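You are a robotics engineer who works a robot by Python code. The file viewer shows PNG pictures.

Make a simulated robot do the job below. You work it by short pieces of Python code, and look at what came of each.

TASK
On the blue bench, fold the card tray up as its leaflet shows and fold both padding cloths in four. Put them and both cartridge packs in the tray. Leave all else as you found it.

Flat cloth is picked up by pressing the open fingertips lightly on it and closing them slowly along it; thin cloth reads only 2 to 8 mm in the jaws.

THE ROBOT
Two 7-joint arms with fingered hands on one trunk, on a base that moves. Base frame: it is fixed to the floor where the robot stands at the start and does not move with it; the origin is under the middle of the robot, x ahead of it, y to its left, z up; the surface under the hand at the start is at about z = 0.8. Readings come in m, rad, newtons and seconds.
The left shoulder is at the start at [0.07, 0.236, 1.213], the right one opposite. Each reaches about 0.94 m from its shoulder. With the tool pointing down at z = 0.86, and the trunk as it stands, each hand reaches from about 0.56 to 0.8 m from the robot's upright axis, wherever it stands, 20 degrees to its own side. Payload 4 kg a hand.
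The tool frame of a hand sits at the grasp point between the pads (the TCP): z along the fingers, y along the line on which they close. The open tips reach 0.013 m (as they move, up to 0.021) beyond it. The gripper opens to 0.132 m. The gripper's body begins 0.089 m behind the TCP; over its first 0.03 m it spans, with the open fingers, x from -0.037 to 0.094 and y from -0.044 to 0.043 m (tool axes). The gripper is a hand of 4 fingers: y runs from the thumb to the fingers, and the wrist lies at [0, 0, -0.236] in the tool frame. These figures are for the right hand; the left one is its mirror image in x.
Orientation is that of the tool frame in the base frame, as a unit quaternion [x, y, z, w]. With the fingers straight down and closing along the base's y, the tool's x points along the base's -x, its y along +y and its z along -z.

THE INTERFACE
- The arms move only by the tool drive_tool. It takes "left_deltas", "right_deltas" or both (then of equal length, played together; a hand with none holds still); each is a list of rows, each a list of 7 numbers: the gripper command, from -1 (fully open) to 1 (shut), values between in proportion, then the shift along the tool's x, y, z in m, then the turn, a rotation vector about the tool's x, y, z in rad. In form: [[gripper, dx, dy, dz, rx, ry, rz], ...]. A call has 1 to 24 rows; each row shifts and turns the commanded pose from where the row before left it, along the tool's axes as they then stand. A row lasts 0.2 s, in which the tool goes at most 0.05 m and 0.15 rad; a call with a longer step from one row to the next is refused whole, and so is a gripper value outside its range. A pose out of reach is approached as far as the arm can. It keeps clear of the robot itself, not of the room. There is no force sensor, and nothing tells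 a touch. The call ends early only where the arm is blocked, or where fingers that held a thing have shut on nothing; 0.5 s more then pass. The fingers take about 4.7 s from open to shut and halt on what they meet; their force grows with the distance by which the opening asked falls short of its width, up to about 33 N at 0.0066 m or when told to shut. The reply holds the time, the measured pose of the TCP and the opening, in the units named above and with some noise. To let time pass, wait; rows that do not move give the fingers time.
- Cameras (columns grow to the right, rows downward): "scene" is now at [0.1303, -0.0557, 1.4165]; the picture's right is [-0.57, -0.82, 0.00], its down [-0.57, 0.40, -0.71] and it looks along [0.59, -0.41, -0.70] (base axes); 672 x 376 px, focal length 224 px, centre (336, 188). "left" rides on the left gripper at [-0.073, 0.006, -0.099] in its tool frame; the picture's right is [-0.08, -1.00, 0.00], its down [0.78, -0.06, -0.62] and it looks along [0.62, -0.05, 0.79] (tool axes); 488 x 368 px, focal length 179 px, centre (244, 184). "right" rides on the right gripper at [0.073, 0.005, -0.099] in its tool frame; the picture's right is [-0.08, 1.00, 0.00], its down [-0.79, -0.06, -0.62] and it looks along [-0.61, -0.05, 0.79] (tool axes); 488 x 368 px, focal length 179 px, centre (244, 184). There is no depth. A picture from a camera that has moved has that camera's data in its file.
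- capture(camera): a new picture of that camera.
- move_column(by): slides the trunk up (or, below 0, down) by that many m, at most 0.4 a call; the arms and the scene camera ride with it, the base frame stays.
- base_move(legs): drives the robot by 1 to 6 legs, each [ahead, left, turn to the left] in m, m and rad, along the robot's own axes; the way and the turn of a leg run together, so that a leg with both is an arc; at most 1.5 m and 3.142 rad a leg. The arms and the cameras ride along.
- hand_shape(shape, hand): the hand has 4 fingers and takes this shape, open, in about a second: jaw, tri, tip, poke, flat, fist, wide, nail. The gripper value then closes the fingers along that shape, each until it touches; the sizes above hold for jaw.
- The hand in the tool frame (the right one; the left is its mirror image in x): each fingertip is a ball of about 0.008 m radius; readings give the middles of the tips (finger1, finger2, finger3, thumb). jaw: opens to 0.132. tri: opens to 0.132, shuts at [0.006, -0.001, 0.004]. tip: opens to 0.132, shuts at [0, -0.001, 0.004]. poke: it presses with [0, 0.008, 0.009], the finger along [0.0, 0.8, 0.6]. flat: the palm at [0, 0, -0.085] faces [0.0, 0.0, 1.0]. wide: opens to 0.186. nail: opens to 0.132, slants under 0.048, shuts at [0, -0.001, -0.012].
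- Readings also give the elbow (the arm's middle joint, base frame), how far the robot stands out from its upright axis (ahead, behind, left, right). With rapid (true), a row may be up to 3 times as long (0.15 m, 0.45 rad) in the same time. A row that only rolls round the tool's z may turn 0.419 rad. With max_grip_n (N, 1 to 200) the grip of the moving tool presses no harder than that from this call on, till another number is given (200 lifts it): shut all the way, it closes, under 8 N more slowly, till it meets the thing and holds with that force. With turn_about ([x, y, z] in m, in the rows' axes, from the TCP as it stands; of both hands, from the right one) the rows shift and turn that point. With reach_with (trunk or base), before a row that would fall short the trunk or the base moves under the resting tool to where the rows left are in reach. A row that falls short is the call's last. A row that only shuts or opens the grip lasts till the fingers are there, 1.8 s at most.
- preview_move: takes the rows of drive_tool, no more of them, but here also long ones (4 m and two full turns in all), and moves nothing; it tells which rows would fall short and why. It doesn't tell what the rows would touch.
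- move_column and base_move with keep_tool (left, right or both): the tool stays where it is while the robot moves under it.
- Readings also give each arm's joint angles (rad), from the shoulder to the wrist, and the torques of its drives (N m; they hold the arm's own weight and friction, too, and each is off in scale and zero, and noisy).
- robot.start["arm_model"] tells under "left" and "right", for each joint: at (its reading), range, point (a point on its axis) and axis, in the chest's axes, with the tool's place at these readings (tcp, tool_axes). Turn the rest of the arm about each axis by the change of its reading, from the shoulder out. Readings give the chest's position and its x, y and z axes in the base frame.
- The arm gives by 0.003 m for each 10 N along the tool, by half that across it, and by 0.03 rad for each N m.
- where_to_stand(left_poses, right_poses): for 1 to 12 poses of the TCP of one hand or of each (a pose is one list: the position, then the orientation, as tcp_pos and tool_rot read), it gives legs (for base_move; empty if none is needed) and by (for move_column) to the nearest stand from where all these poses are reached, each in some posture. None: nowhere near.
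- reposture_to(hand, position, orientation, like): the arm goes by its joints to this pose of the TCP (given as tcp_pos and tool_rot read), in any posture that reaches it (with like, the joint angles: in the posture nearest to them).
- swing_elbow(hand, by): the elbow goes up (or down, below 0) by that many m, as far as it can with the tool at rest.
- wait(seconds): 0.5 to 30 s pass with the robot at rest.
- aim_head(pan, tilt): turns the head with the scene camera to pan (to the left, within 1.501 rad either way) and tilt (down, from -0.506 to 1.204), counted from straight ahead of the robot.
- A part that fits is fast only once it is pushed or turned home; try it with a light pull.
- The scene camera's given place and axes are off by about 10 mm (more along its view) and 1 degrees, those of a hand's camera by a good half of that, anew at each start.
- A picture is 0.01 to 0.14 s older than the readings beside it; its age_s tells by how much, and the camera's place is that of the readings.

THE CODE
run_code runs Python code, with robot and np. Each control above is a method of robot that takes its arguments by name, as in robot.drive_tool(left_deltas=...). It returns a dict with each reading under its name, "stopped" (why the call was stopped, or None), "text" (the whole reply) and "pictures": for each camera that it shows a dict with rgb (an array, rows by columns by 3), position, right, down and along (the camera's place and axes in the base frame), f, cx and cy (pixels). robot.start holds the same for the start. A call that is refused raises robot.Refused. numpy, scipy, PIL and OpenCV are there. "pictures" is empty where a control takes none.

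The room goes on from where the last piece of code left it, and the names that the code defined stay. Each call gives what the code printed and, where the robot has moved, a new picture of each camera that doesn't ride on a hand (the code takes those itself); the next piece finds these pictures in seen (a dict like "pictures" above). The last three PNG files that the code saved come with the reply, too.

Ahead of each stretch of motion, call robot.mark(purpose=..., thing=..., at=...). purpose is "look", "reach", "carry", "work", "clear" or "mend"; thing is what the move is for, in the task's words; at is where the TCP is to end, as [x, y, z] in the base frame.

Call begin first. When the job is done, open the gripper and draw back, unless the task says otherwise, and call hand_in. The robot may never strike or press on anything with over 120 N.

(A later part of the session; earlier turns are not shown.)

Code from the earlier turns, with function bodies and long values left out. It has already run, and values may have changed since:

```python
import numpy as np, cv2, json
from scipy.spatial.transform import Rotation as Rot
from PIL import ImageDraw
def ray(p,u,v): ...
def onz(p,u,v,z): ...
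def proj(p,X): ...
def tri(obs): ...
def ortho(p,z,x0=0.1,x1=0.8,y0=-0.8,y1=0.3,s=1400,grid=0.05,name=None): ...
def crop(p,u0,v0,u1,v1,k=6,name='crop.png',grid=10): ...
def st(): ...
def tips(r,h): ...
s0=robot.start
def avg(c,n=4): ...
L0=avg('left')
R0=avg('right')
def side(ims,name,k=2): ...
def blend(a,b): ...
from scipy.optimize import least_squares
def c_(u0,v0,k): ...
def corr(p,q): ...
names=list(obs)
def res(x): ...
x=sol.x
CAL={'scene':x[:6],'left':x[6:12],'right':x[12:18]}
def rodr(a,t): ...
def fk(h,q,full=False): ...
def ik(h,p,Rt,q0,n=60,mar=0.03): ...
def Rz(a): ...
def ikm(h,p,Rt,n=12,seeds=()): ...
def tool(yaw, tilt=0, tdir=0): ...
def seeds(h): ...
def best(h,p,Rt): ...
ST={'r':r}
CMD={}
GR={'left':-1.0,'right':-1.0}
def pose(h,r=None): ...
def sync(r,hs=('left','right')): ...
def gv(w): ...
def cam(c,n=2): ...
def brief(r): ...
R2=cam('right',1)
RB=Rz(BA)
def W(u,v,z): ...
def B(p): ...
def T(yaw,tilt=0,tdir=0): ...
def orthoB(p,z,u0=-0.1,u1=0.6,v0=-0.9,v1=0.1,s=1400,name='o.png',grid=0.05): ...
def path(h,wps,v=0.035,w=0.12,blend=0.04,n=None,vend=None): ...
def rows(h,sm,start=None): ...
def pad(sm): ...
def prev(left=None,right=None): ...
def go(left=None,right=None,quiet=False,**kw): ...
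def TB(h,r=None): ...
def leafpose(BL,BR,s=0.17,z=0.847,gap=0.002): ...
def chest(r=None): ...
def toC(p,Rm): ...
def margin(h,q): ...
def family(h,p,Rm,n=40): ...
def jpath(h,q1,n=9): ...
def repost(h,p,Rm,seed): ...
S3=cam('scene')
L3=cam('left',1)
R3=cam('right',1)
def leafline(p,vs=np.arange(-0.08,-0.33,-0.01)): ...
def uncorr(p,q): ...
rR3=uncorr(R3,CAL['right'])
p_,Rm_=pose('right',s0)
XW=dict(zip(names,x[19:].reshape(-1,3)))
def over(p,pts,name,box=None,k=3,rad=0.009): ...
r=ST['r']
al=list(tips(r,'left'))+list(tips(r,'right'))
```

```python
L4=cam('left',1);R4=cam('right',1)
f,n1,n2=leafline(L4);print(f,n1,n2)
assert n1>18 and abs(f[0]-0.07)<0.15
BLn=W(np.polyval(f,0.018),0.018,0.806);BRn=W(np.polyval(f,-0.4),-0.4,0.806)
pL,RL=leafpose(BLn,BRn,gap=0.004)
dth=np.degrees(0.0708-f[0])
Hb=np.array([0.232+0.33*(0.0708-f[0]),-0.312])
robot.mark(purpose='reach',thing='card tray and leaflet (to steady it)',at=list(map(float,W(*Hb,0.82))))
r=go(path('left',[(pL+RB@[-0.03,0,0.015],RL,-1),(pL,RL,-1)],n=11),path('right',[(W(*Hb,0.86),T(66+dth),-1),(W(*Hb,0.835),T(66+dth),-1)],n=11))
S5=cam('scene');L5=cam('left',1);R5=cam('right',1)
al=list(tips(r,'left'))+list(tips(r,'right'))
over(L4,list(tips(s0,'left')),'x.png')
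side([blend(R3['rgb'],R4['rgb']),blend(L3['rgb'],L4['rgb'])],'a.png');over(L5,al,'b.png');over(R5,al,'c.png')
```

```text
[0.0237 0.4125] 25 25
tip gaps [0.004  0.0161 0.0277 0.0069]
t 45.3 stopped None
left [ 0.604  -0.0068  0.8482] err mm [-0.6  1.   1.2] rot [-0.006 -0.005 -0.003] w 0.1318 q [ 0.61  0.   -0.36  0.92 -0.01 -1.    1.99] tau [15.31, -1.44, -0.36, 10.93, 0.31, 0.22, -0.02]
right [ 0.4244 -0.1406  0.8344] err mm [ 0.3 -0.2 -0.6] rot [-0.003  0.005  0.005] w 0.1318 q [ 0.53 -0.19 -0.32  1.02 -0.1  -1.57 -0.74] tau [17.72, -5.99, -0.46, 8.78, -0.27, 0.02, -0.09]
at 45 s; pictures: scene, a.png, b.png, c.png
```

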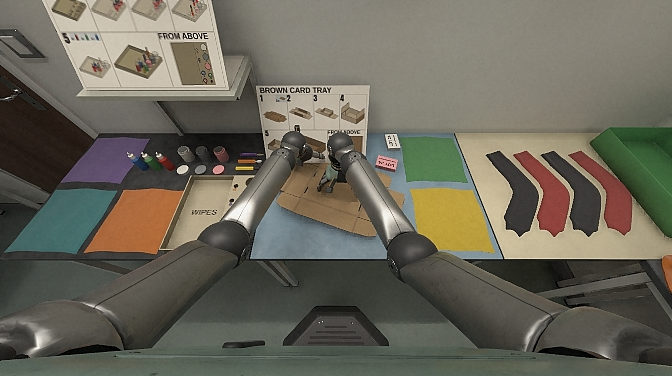

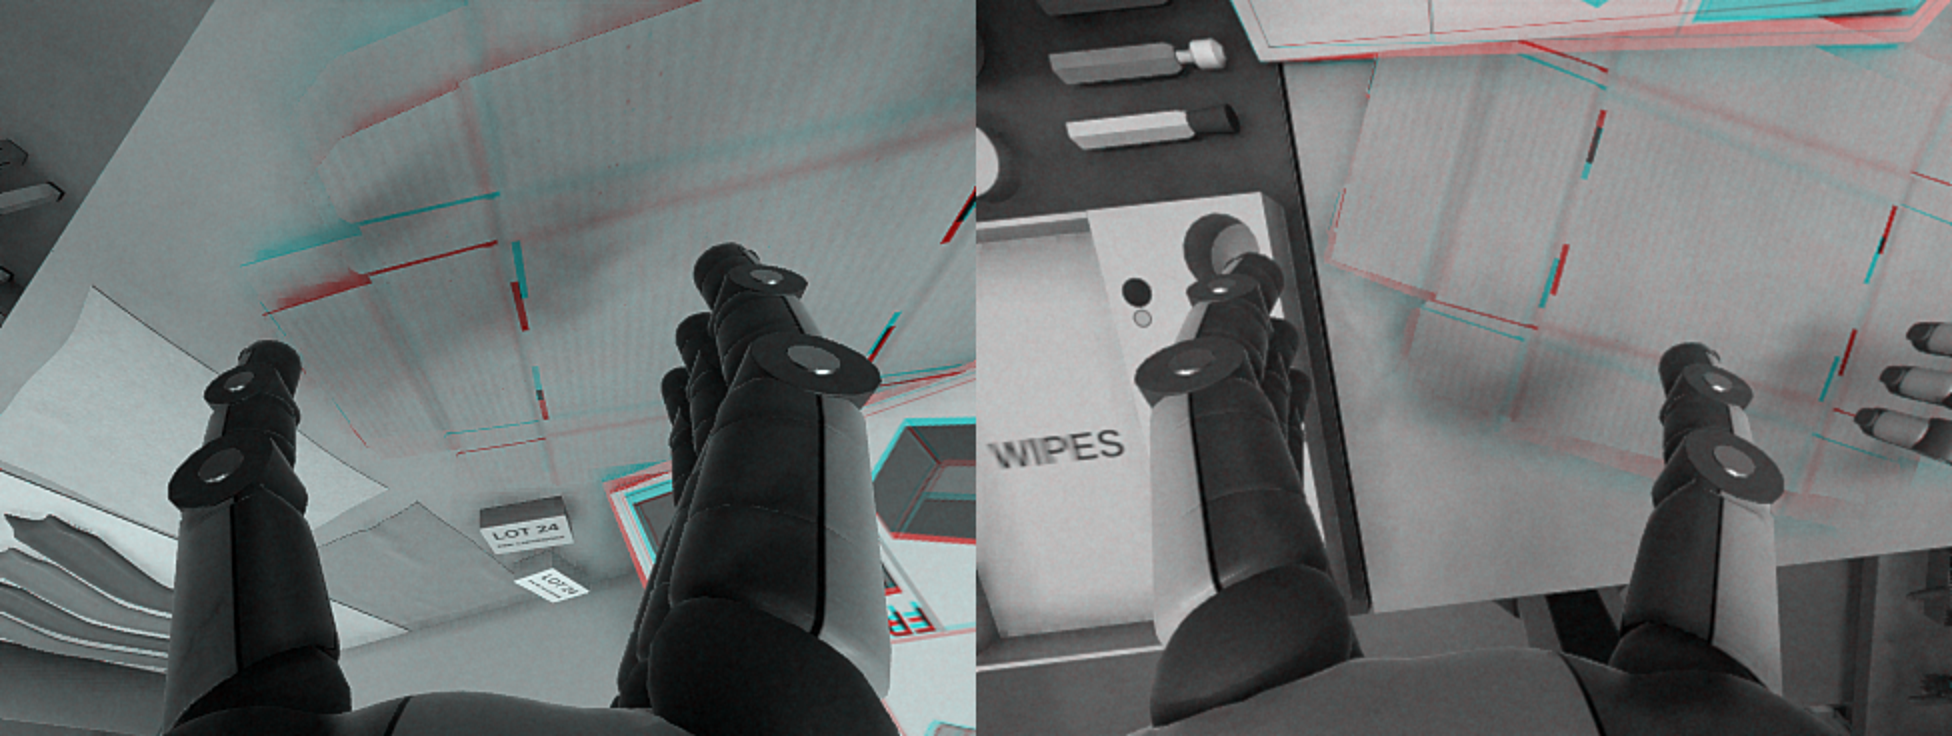

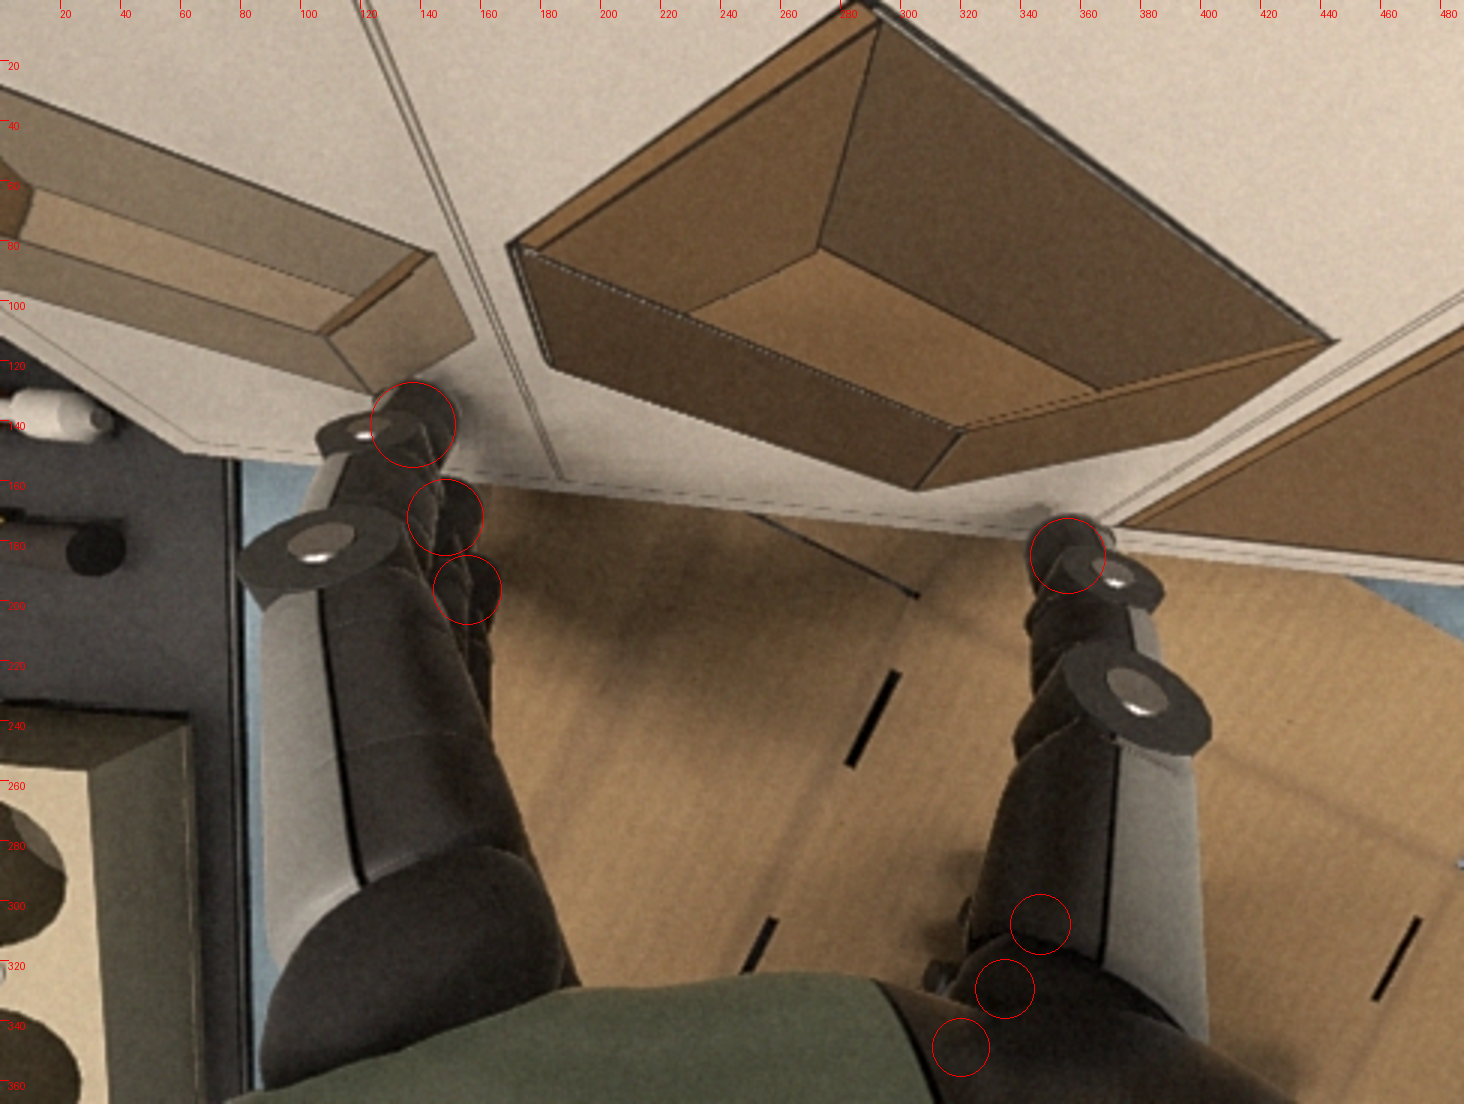

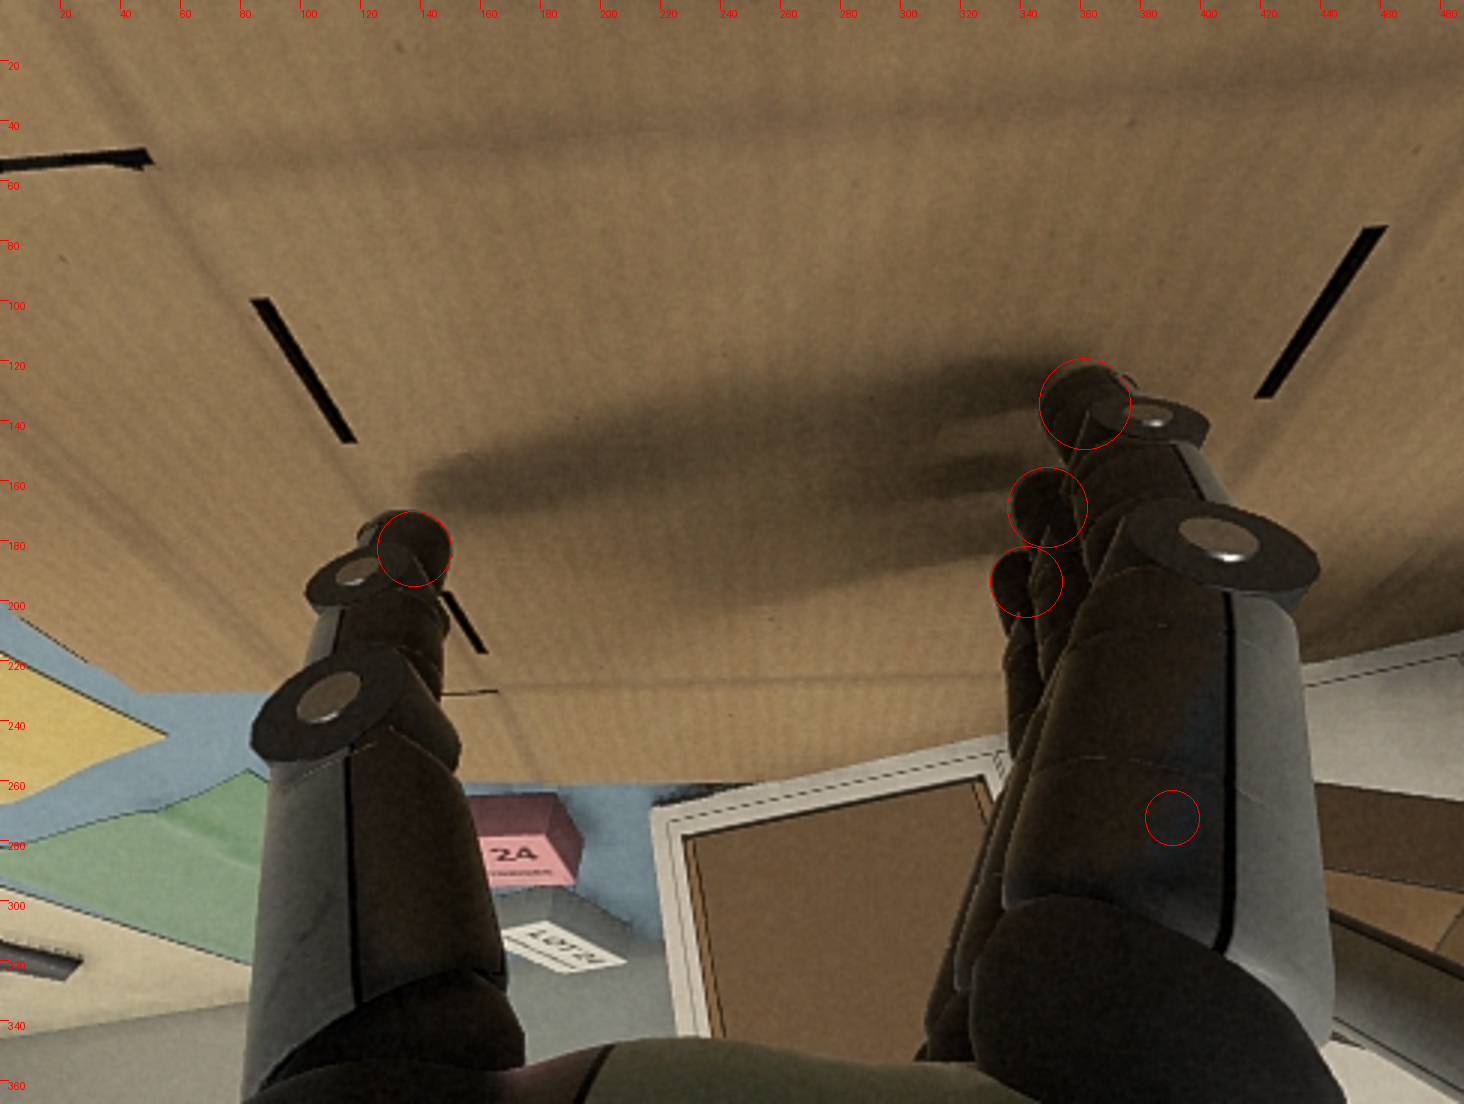

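```python
def pnp(p,pts,prior=(0.03,0.1)):
    def f(q):
        c=corr(p,q);return np.r_[np.concatenate([(proj(c,X)-np.array(uv))/0.7 for X,uv in pts]),q[:3]/prior[0],q[3:]/prior[1]]
    s=least_squares(f,np.zeros(6));c=corr(p,s.x)
    M0=np.stack([p['right'],p['down'],p['along']],1);M1=np.stack([c['right'],c['down'],c['along']],1)
    print('dpos B mm',np.round(RB.T@(c['position']-p['position'])*1000,1),'drot B deg',np.round(np.degrees(RB.T@Rot.from_matrix(M1@M0.T).as_rotvec()),2),'res',np.round(s.fun[:-6],1))
    return c
pt3=[(XW[k],np.array(uv)/3) for k,uv in dict(yNL=(138,428),yFL=(582,733),gNL=(626,752),p3=(719,790),p4=(848,766),p1=(861,814),p2=(737,831),w3=(770,868),w4=(831,851),w1=(884,888),w2=(827,904)).items()]
c3=pnp(R3,pt3)
orthoB(R2,0.804,0.0,0.6,-0.9,-0.3,s=1500,name='oR.png')
side([blend(R0['rgb'],R2['rgb']),blend(R2['rgb'],R5['rgb'])],'a.png')
over(S5,al,'b.png',(250,120,420,250),8)
```

```text
dpos B mm [0.1 7.2 3.8] drot B deg [0.58 0.09 2.76] res [ 0.1 -0.3  0.   0.2 -0.5  0.6 -0.3 -0.  -0.2  1.1 -0.2 -0.3  1.6 -0.9 -0.5  1.1 -0.8 -1.5  0.5  0.5  0.4 -0.4]
at 45 s; pictures: oR.png, a.png, b.png
```

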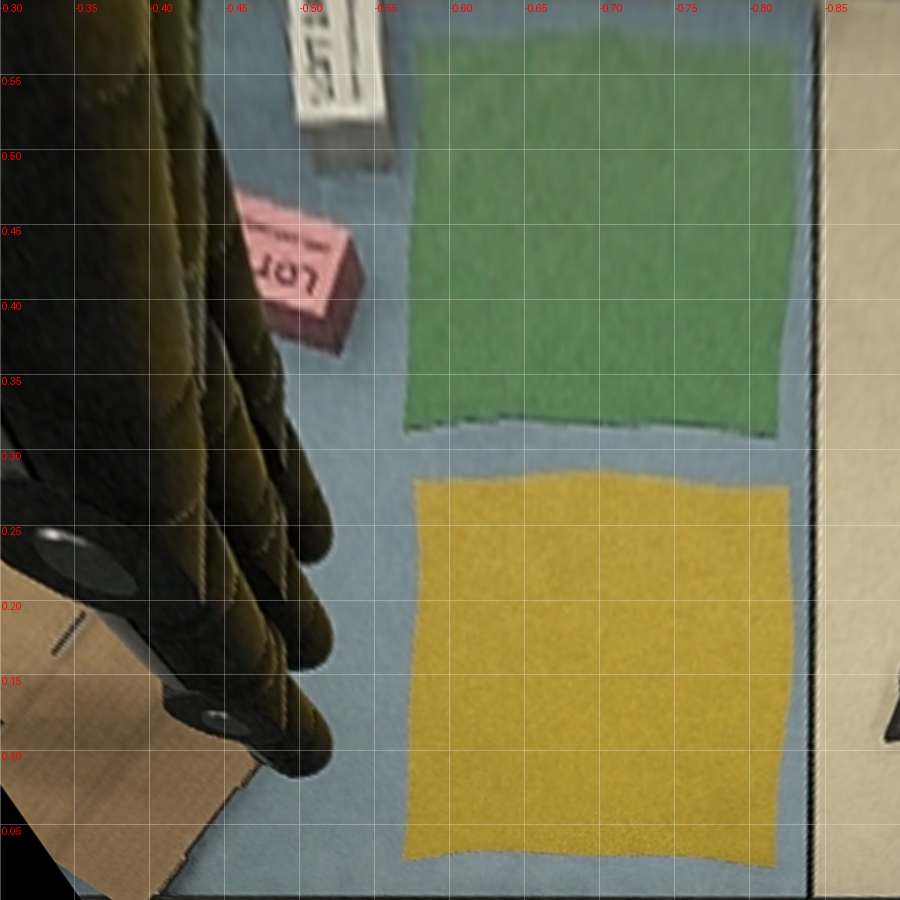

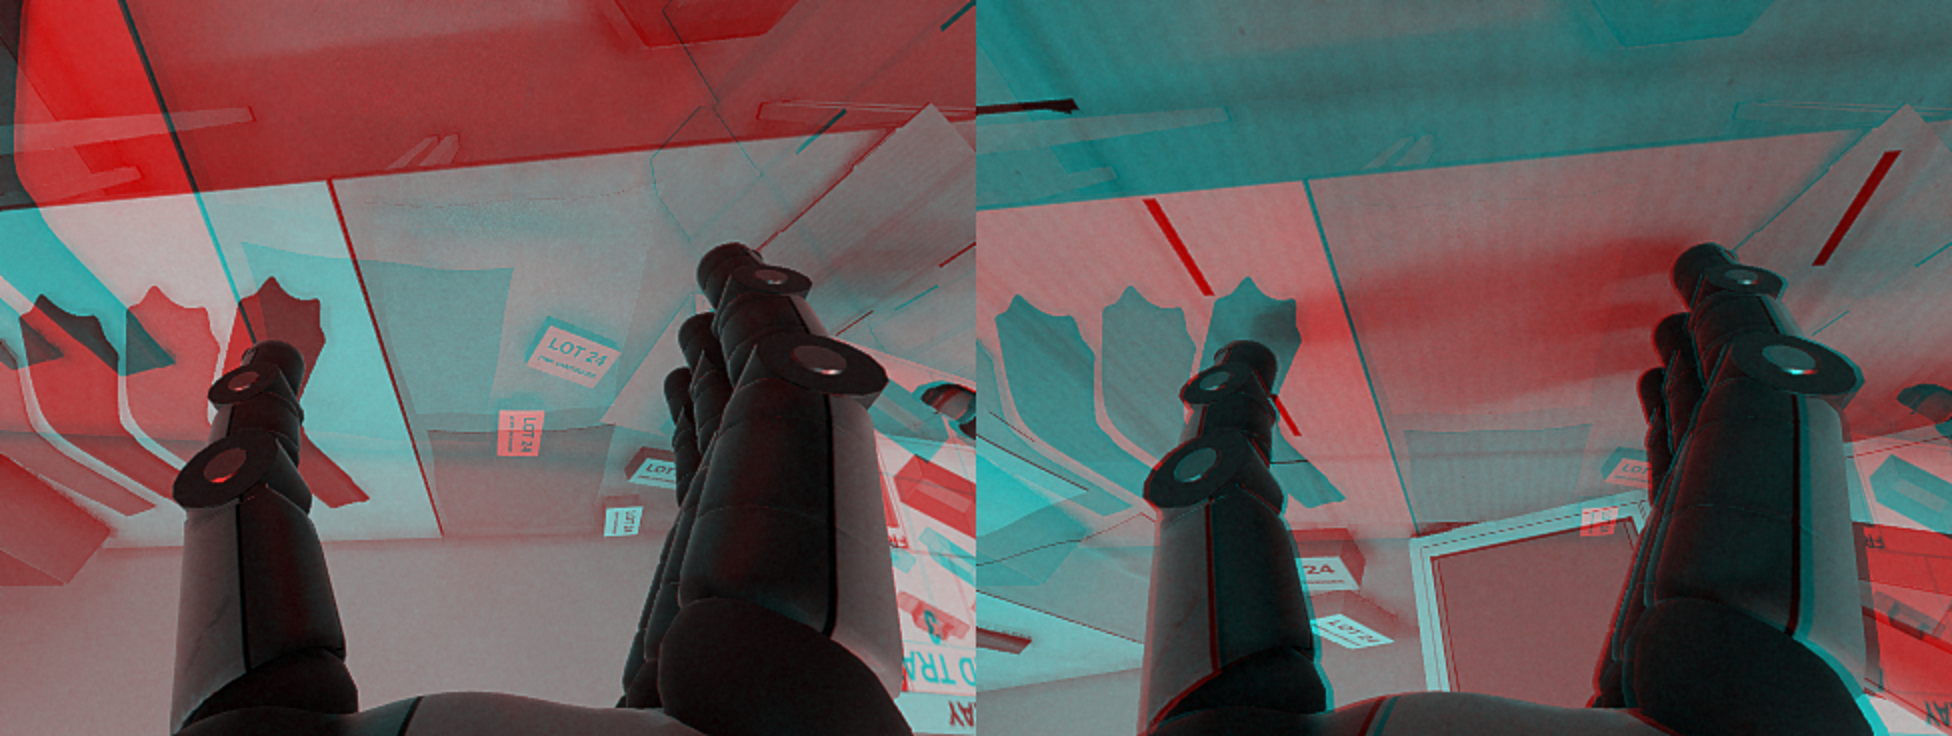

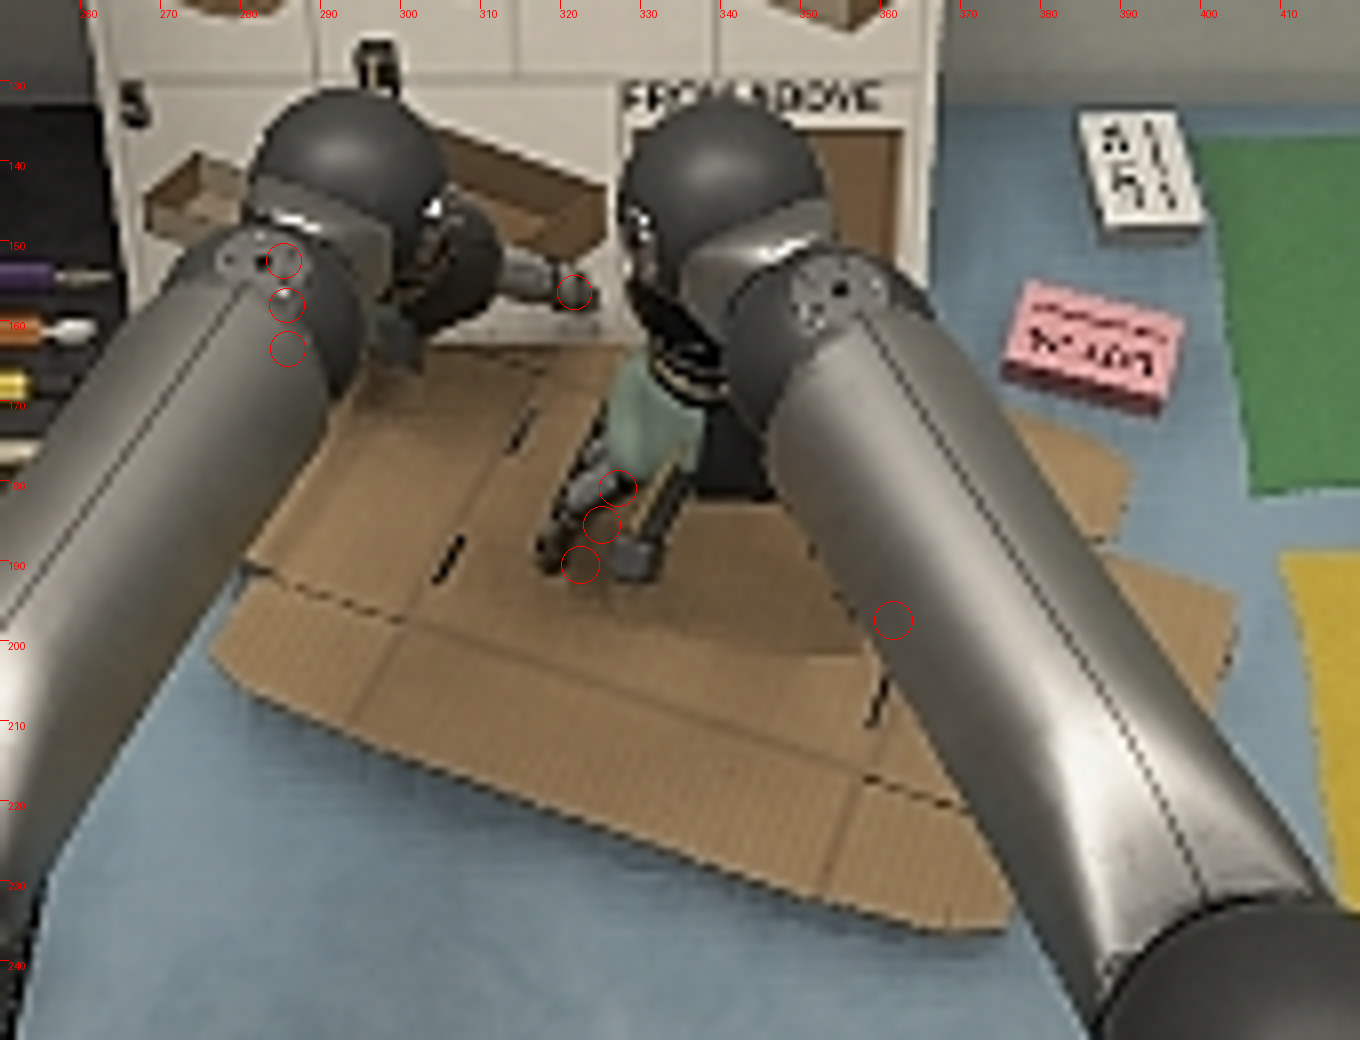

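```python
def force(h,r,r0):
    q=np.array(r[h+'_joint angles']);p,Rm,P,A=fk(h,q,True);J=np.cross(A,p-P)
    dt=np.array(r[h+'_joint torques'])-np.array(r0[h+'_joint torques'])
    w=np.array([1,1,1,1,3,3,0.])
    F=np.linalg.lstsq(J*w[:,None],-dt*w,rcond=None)[0];return RB.T@chest(r)[1]@F
def nudge(h,d,g=None,n=1,**kw):
    p,Rm=CMD[h];d=RB@np.array(d,float);g=GR[h] if g is None else g
    return go(**{h:[(p+d*(i+1)/n,Rm,g) for i in range(n)]},quiet=True,**kw)
def feel(h,d,nmax,fmax=4,r0=None):
    r0=r0 or ST['r']
    for i in range(nmax):
        r=nudge(h,d);F=force(h,r,r0);df=(np.array(r[h+'_fingertips'])-np.array(r0[h+'_fingertips']))*1000
        e=RB.T@(pose(h,r)[0]-CMD[h][0])*1000
        print(np.round(B(CMD[h][0]),4),'err',np.round(e,1),'F',np.round(F,1),'tips',np.round(df,1).tolist(),r['stopped'])
        dn=np.array(d)/np.linalg.norm(d)
        if -F@dn>fmax or np.abs(df).max()>1.5 or r['stopped']:break
    return r
pL,RL=leafpose(W(0.411+0.09*0.018,0.018,0.806),W(0.411-0.09*0.4,-0.4,0.806),gap=0.0)
robot.mark(purpose='work',thing='card tray (slide it out from under the leaflet)',at=list(map(float,W(0.125,-0.34,0.815))))
p=CMD['right'][0].copy();p[2]=0.821
r=go(path('left',[(pL,RL,-1)],n=4),path('right',[(p,CMD['right'][1],-1)],n=4))
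r=feel('right',[0,0,-0.0025],5,fmax=5)
R6=cam('right',1);L6=cam('left',1);side([L6['rgb'],R6['rgb']],'a.png')
```

```text
tip gaps [0.     0.0121 0.0237 0.0029]
t 46.5 stopped None
left [ 0.597  -0.0057  0.849 ] err mm [-0.9  0.4  2. ] rot [-0.006  0.     0.003] w 0.1318 q [ 0.58  0.01 -0.34  0.97 -0.07 -1.    1.96] tau [15.55, -0.88, 0.01, 10.45, 0.11, 0.31, -0.05]
right [ 0.4244 -0.1401  0.8213] err mm [0.3 0.3 0.3] rot [-0.003  0.005  0.005] w 0.1318 q [ 0.53 -0.19 -0.32  0.97 -0.1  -1.53 -0.74] tau [17.14, -6.6, -0.34, 8.14, -0.38, 0.2, -0.11]
[ 0.2475 -0.312   0.8185] err [ 0.3 -0.   1.3] F [0.4 0.5 1.9] tips [[0.0, 0.0, 0.0], [0.0, 0.0, 0.0], [0.0, 0.0, 0.0], [0.0, 0.0, 0.0]] None
[ 0.2475 -0.312   0.816 ] err [ 0.3 -0.1  0.9] F [-0.6  0.7  2.2] tips [[0.0, 0.0, 0.0], [0.0, 0.0, 0.0], [0.0, 0.0, 0.0], [0.0, 0.0, 0.0]] None
[ 0.2475 -0.312   0.8135] err [0.3 0.1 1.2] F [-0.8  1.   2.9] tips [[0.0, 0.0, 0.0], [0.0, 0.0, 0.0], [0.0, 0.0, 0.0], [0.0, 0.0, 0.0]] None
[ 0.2475 -0.312   0.811 ] err [-0.2  0.2  2. ] F [-0.4  0.9  3.7] tips [[-0.4, -0.4, 0.7], [0.0, 0.0, 0.0], [0.0, 0.0, 0.0], [0.0, 0.0, 0.0]] None
[ 0.2475 -0.312   0.8085] err [ 0.8 -0.2  3.6] F [-1.1  0.6  7.6] tips [[-0.4, -0.6, -0.7], [0.0, 0.0, 0.0], [0.0, 0.0, 0.0], [0.3, -0.7, -0.2]] None
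at 49 s; pictures: scene, a.png
```

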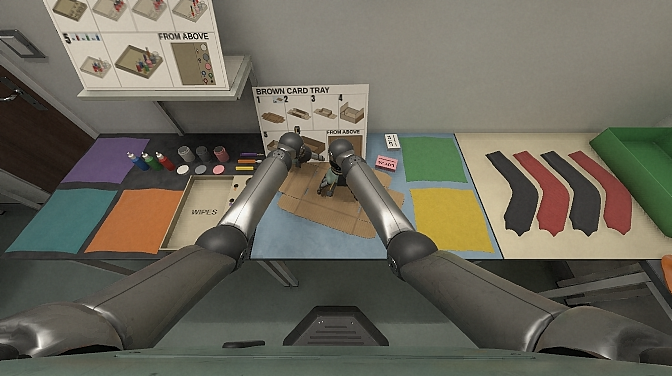

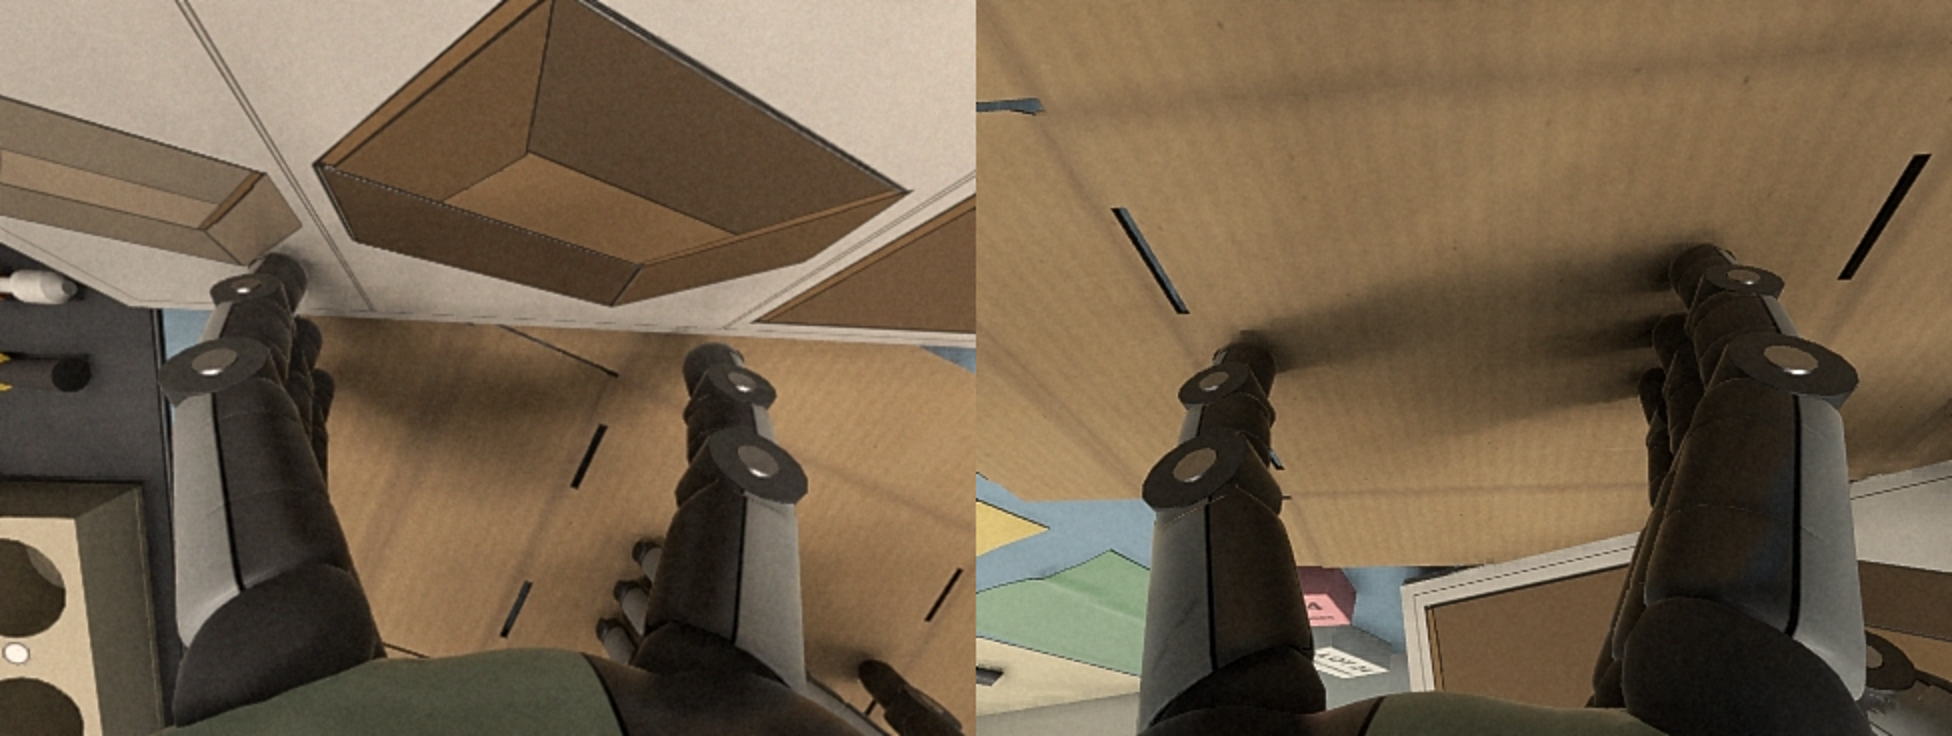

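```python
for k,uv in dict(slitFL=(618,375),sLf0=(603,426),sLf1=(574,488),sLn0=(528,582),sLn1=(504,636),sRf0=(960,570),sRf1=(927,621)).items():
    print(k,B(onz(L6,uv[0]/2,uv[1]/2,0.804)))
for k,uv in dict(slitNR=(1043-976,106),sRn0=(1119-976,209),sRn1=(1183-976,313),sLn0=(1922-976,155),sLn1=(1846-976,279),slitFR=(1292-976,497)).items():
    print('R',k,B(onz(R6,uv[0]/2,uv[1]/2,0.800)))
print(TB('right'));print(leafline(L6,np.arange(-0.12,-0.33,-0.01)))
S6=corr(seen['scene'],CAL['scene']);orthoB(S6,0.804,0,0.55,-0.65,0.05,s=1600,name='oS.png');
```

```text
slitFL [ 0.3881 -0.2093  0.804 ]
sLf0 [ 0.3625 -0.2045  0.804 ]
sLf1 [ 0.3297 -0.1929  0.804 ]
sLn0 [ 0.2767 -0.1732  0.804 ]
sLn1 [ 0.2444 -0.1624  0.804 ]
sRf0 [ 0.2922 -0.403   0.804 ]
sRf1 [ 0.2613 -0.392   0.804 ]
R slitNR [ 0.1413 -0.3717  0.8   ]
R sRn0 [ 0.1646 -0.3786  0.8   ]
R sRn1 [ 0.1958 -0.3924  0.8   ]
R sLn0 [ 0.2497 -0.1762  0.8   ]
R sLn1 [ 0.2825 -0.1886  0.8   ]
R slitFR [ 0.3012 -0.4416  0.8   ]
[[ 0.2531 -0.2349  0.8084]
 [ 0.2753 -0.2438  0.8082]
 [ 0.2974 -0.251   0.8079]
 [ 0.2208 -0.3828  0.8072]]
(array([0.25 , 0.458]), np.int64(2), 21)
at 49 s; pictures: oS.png
```

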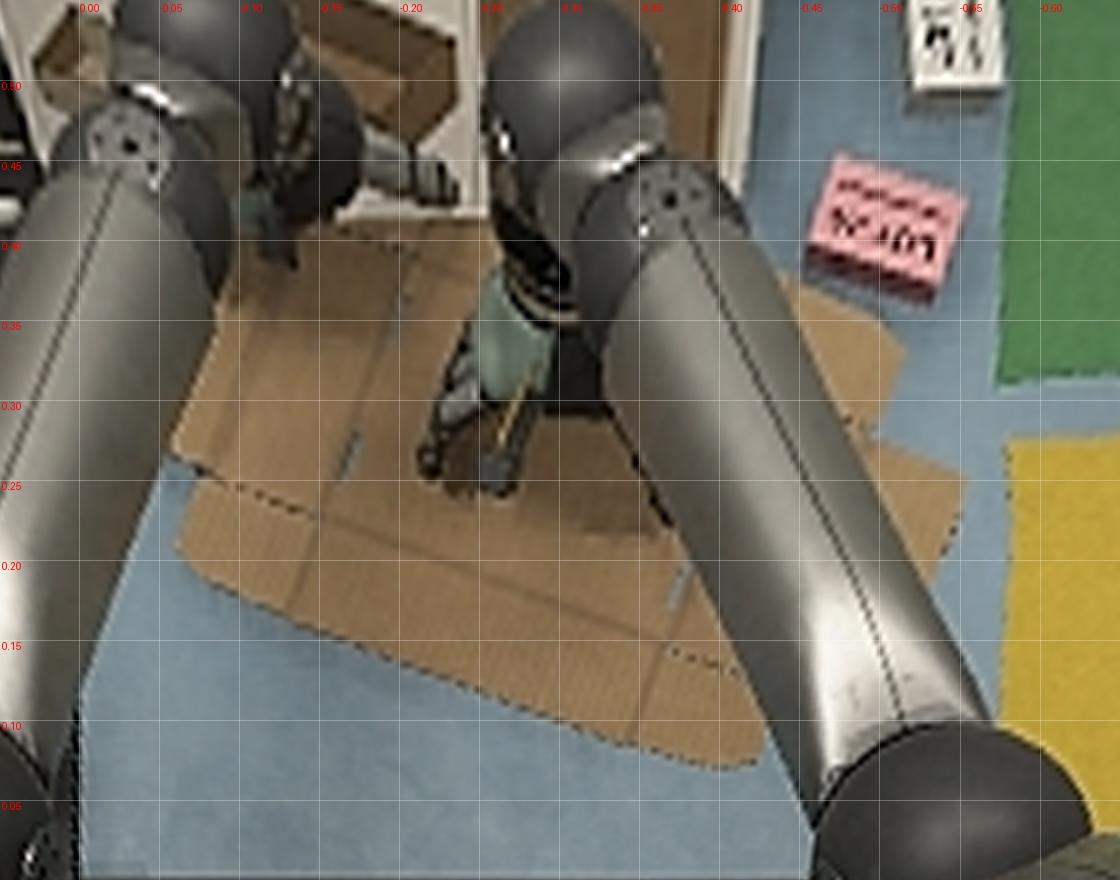

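```python
rf=ST['r'];Rc=CMD['right'][1]
R1_=Rz(np.radians(19.5))@Rc
r=go(right=path('right',[(W(0.235,-0.312,0.8075),Rz(np.radians(1))@Rc,-1),(W(0.111,-0.321,0.8075),R1_,-1)],n=16))
print(force('right',r,rf),r['right_fingertips'],r['left_fingertips'])
R7=cam('right',1);L7=cam('left',1);S7=cam('scene');side([L7['rgb'],R7['rgb']],'a.png')
orthoB(S7,0.804,-0.1,0.55,-0.65,0.05,s=1600,name='oS.png');
```

```text
t 55.2 stopped None
left [ 0.5966 -0.0057  0.8492] err mm [-1.3  0.4  2.2] rot [-0.005  0.     0.009] w 0.1318 q [ 0.58  0.01 -0.34  0.96 -0.06 -1.    1.96] tau [16.26, -0.55, 0.07, 10.54, 0.18, 0.57, -0.18]
right [ 0.2896 -0.127   0.8116] err mm [1.7 0.2 4.1] rot [ 0.002 -0.004  0.002] w 0.1316 q [ 0.13 -0.09 -0.36  1.51 -0.43 -1.67 -0.75] tau [6.47, -4.2, -0.75, 4.36, -0.56, -1.09, -0.19]
[9.4956 0.4173 1.3338] [[0.0232, 0.0739, 0.0043], [-0.0002, 0.0749, 0.0048], [-0.0239, 0.0747, 0.0049], [0.0, -0.0747, 0.0043]] [[-0.0237, 0.0743, 0.0057], [-0.0004, 0.0735, 0.005], [0.0225, 0.0739, 0.0048], [0.0003, -0.0757, 0.0037]]
at 55 s; pictures: scene, a.png, oS.png
```

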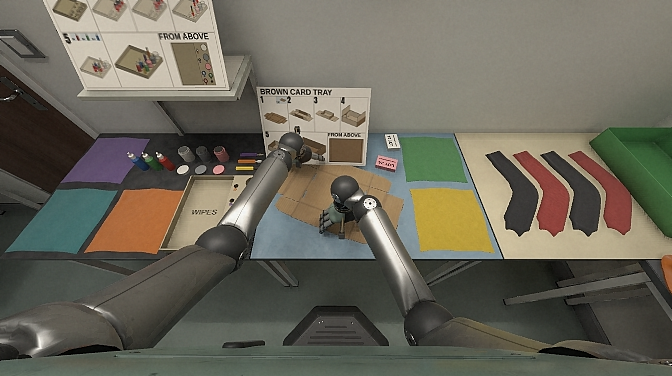

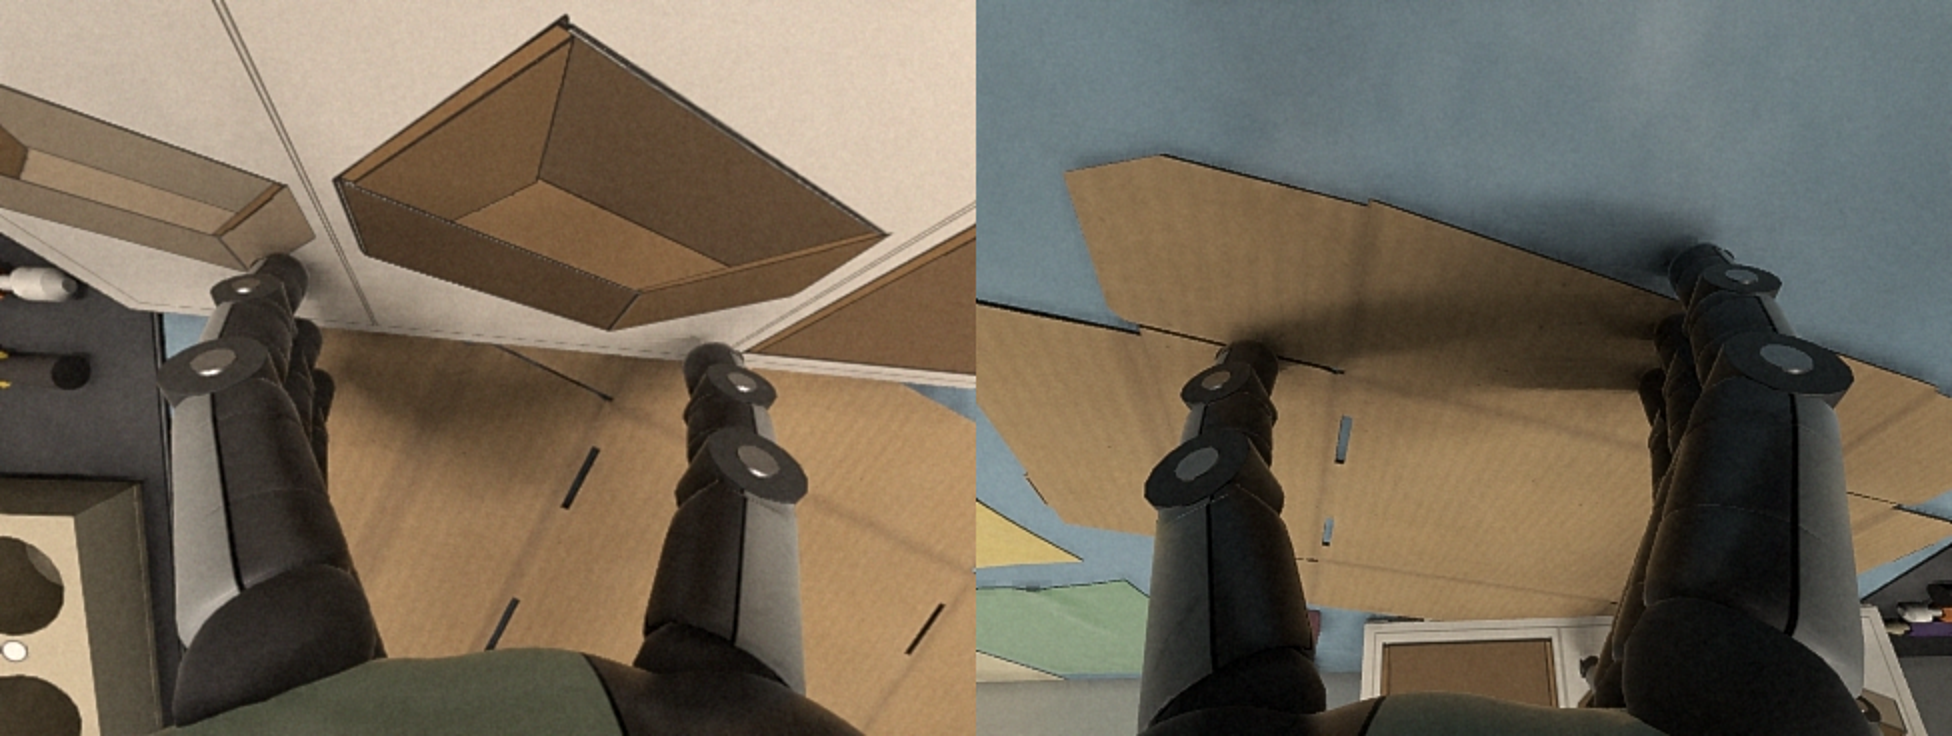

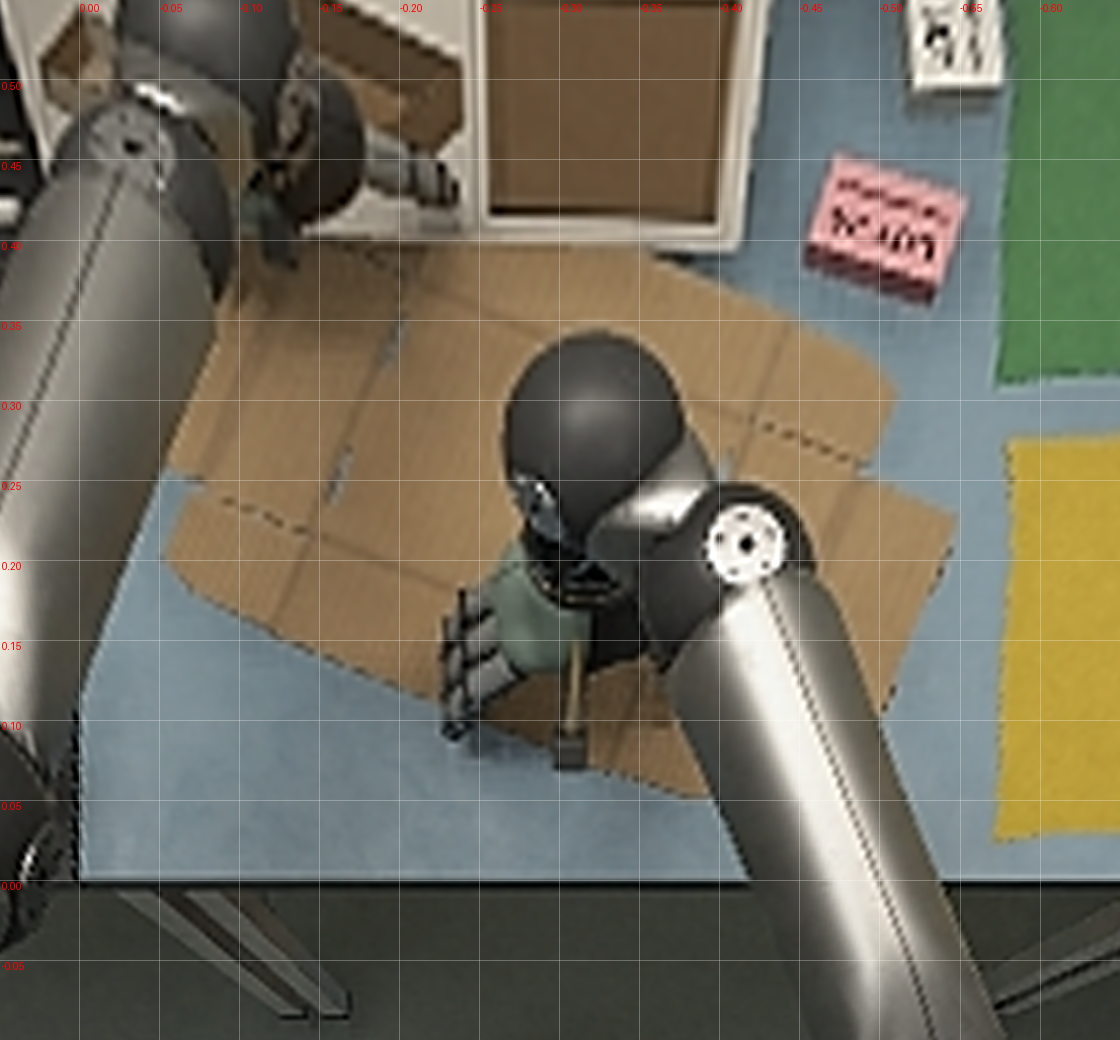

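```python
robot.mark(purpose='work',thing='card tray (slide it out from under the leaflet)',at=list(map(float,W(0.17,-0.25,0.81))))
g=gv(0.10);Rr=T(72)
sm=path('right',[(W(0.115,-0.318,0.826),CMD['right'][1],-1),(W(0.20,-0.25,0.828),Rr,g),(W(0.205,-0.245,0.821),Rr,g)],blend=0.015,n=9)
r=go(right=sm);rfree=r
print(r['right_fingertips'])
r=feel('right',[0,0,-0.005],4,fmax=20,r0=rfree)
R8=cam('right',1)
```

```text
t 56.9 stopped None
left [ 0.5968 -0.0059  0.8486] err mm [-1.1  0.2  1.6] rot [-0.005 -0.    -0.001] w 0.1318 q [ 0.58  0.01 -0.34  0.96 -0.07 -1.    1.96] tau [15.09, -0.67, -0.13, 10.3, 0.24, 0.26, -0.03]
right [ 0.3182 -0.1098  0.8266] err mm [-74.8 -42.4   5.6] rot [-0.002  0.     0.206] w 0.1214 q [ 0.22 -0.12 -0.43  1.44 -0.18 -1.69 -0.84] tau [13.25, -7.24, -0.2, 8.21, -0.34, -0.11, -0.15]
[[0.0233, 0.0624, 0.0073], [0.0001, 0.0625, 0.008], [-0.0227, 0.0627, 0.007], [0.0001, -0.0587, 0.0075]]
[ 0.205 -0.245  0.816] err [-66.4 -54.2   5.2] F [-0.7  0.5  1.5] tips [[-0.5, -1.7, -2.1], [-0.5, -2.3, -2.1], [0.2, -2.1, -2.7], [-0.4, -3.4, -3.9]] None
at 58 s; pictures: scene
```

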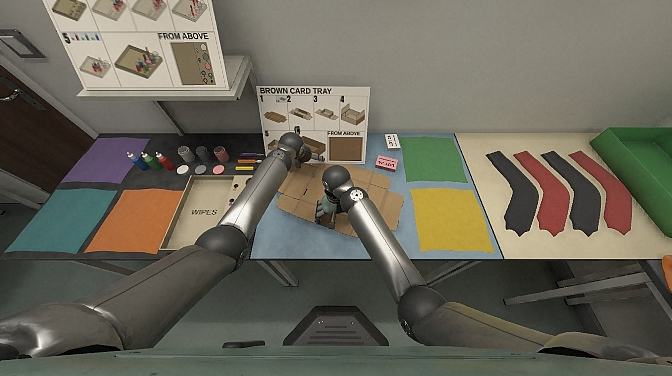

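```python
print(rfree['text']);print(r['text'])
```

```text
time: 56.9
left_tcp_pos: [0.5968, -0.0059, 0.8486]
left_tool_rot: [0.084, 0.962, -0.025, 0.258]
left_gripper_width: 0.1318
left_shape: jaw
left_fingertips: [[-0.0224, 0.0731, 0.0046], [-0.0004, 0.0735, 0.005], [0.0225, 0.0739, 0.0048], [0.0003, -0.0757, 0.0037]]
left_joint angles: [0.578, 0.014, -0.335, 0.965, -0.073, -1.002, 1.958]
left_joint torques: [15.09, -0.67, -0.13, 10.3, 0.24, 0.26, -0.03]
left_elbow: [0.1529, 0.164, 1.1069]
right_tcp_pos: [0.3182, -0.1098, 0.8266]
right_tool_rot: [0.135, 0.991, -0.001, 0.0]
right_gripper_width: 0.1214
right_shape: jaw
right_fingertips: [[0.0233, 0.0624, 0.0073], [0.0001, 0.0625, 0.008], [-0.0227, 0.0627, 0.007], [0.0001, -0.0587, 0.0075]]
right_joint angles: [0.216, -0.122, -0.433, 1.443, -0.178, -1.689, -0.838]
right_joint torques: [13.25, -7.24, -0.2, 8.21, -0.34, -0.11, -0.15]
right_elbow: [-0.0249, -0.223, 1.0529]
right hand out of reach, approached as far as the arm can: row 4 (row 4: the arm would meet the robot's body; short by 0.017 m and 0.035 rad)
right joints allow a turn about the tool's z of: [1.745, 0.0]
trunk travel left (down, up): [-0.862, 0.078]
robot x, y, heading: [-0.1648, -0.0191, -0.163]
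stands out: [0.78, 0.29, 0.3, 0.3]
chest position: [-0.1607, -0.0178, 1.382]
chest axes: [[0.9868, -0.1618, -0.0031], [0.1618, 0.9868, -0.0002], [0.0031, -0.0003, 1.0]]
head pan, tilt: [-0.002, 0.998]
time: 57.6
left_tcp_pos: [0.5971, -0.0057, 0.8482]
left_tool_rot: [0.084, 0.962, -0.025, 0.258]
left_gripper_width: 0.1318
left_shape: jaw
left_fingertips: [[-0.0224, 0.0731, 0.0046], [-0.0004, 0.0735, 0.005], [0.0225, 0.0739, 0.0048], [0.0003, -0.0757, 0.0037]]
left_joint angles: [0.578, 0.014, -0.335, 0.963, -0.073, -1.002, 1.958]
left_joint torques: [15.04, -0.95, -0.2, 10.53, 0.18, 0.29, -0.06]
left_elbow: [0.1529, 0.1639, 1.108]
right_tcp_pos: [0.3187, -0.1101, 0.8212]
right_tool_rot: [0.135, 0.991, -0.002, 0.0]
right_gripper_width: 0.1084
right_shape: jaw
right_fingertips: [[0.0228, 0.0607, 0.0052], [-0.0004, 0.0602, 0.0059], [-0.0225, 0.0606, 0.0043], [-0.0003, -0.0621, 0.0036]]
right_joint angles: [0.216, -0.12, -0.433, 1.428, -0.18, -1.676, -0.836]
right_joint torques: [12.25, -6.12, -0.23, 8.9, -0.26, 0.06, -0.1]
right_elbow: [-0.0249, -0.224, 1.0531]
right joints allow a turn about the tool's z of: [1.396, 0.0]
trunk travel left (down, up): [-0.862, 0.078]
robot x, y, heading: [-0.1649, -0.0192, -0.163]
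stands out: [0.78, 0.29, 0.3, 0.3]
chest position: [-0.1603, -0.0176, 1.382]
chest axes: [[0.9868, -0.1619, -0.0034], [0.1619, 0.9868, -0.0004], [0.0034, -0.0002, 1.0]]
head pan, tilt: [-0.002, 0.998]
at 58 s; pictures: none, as the robot has not moved
```

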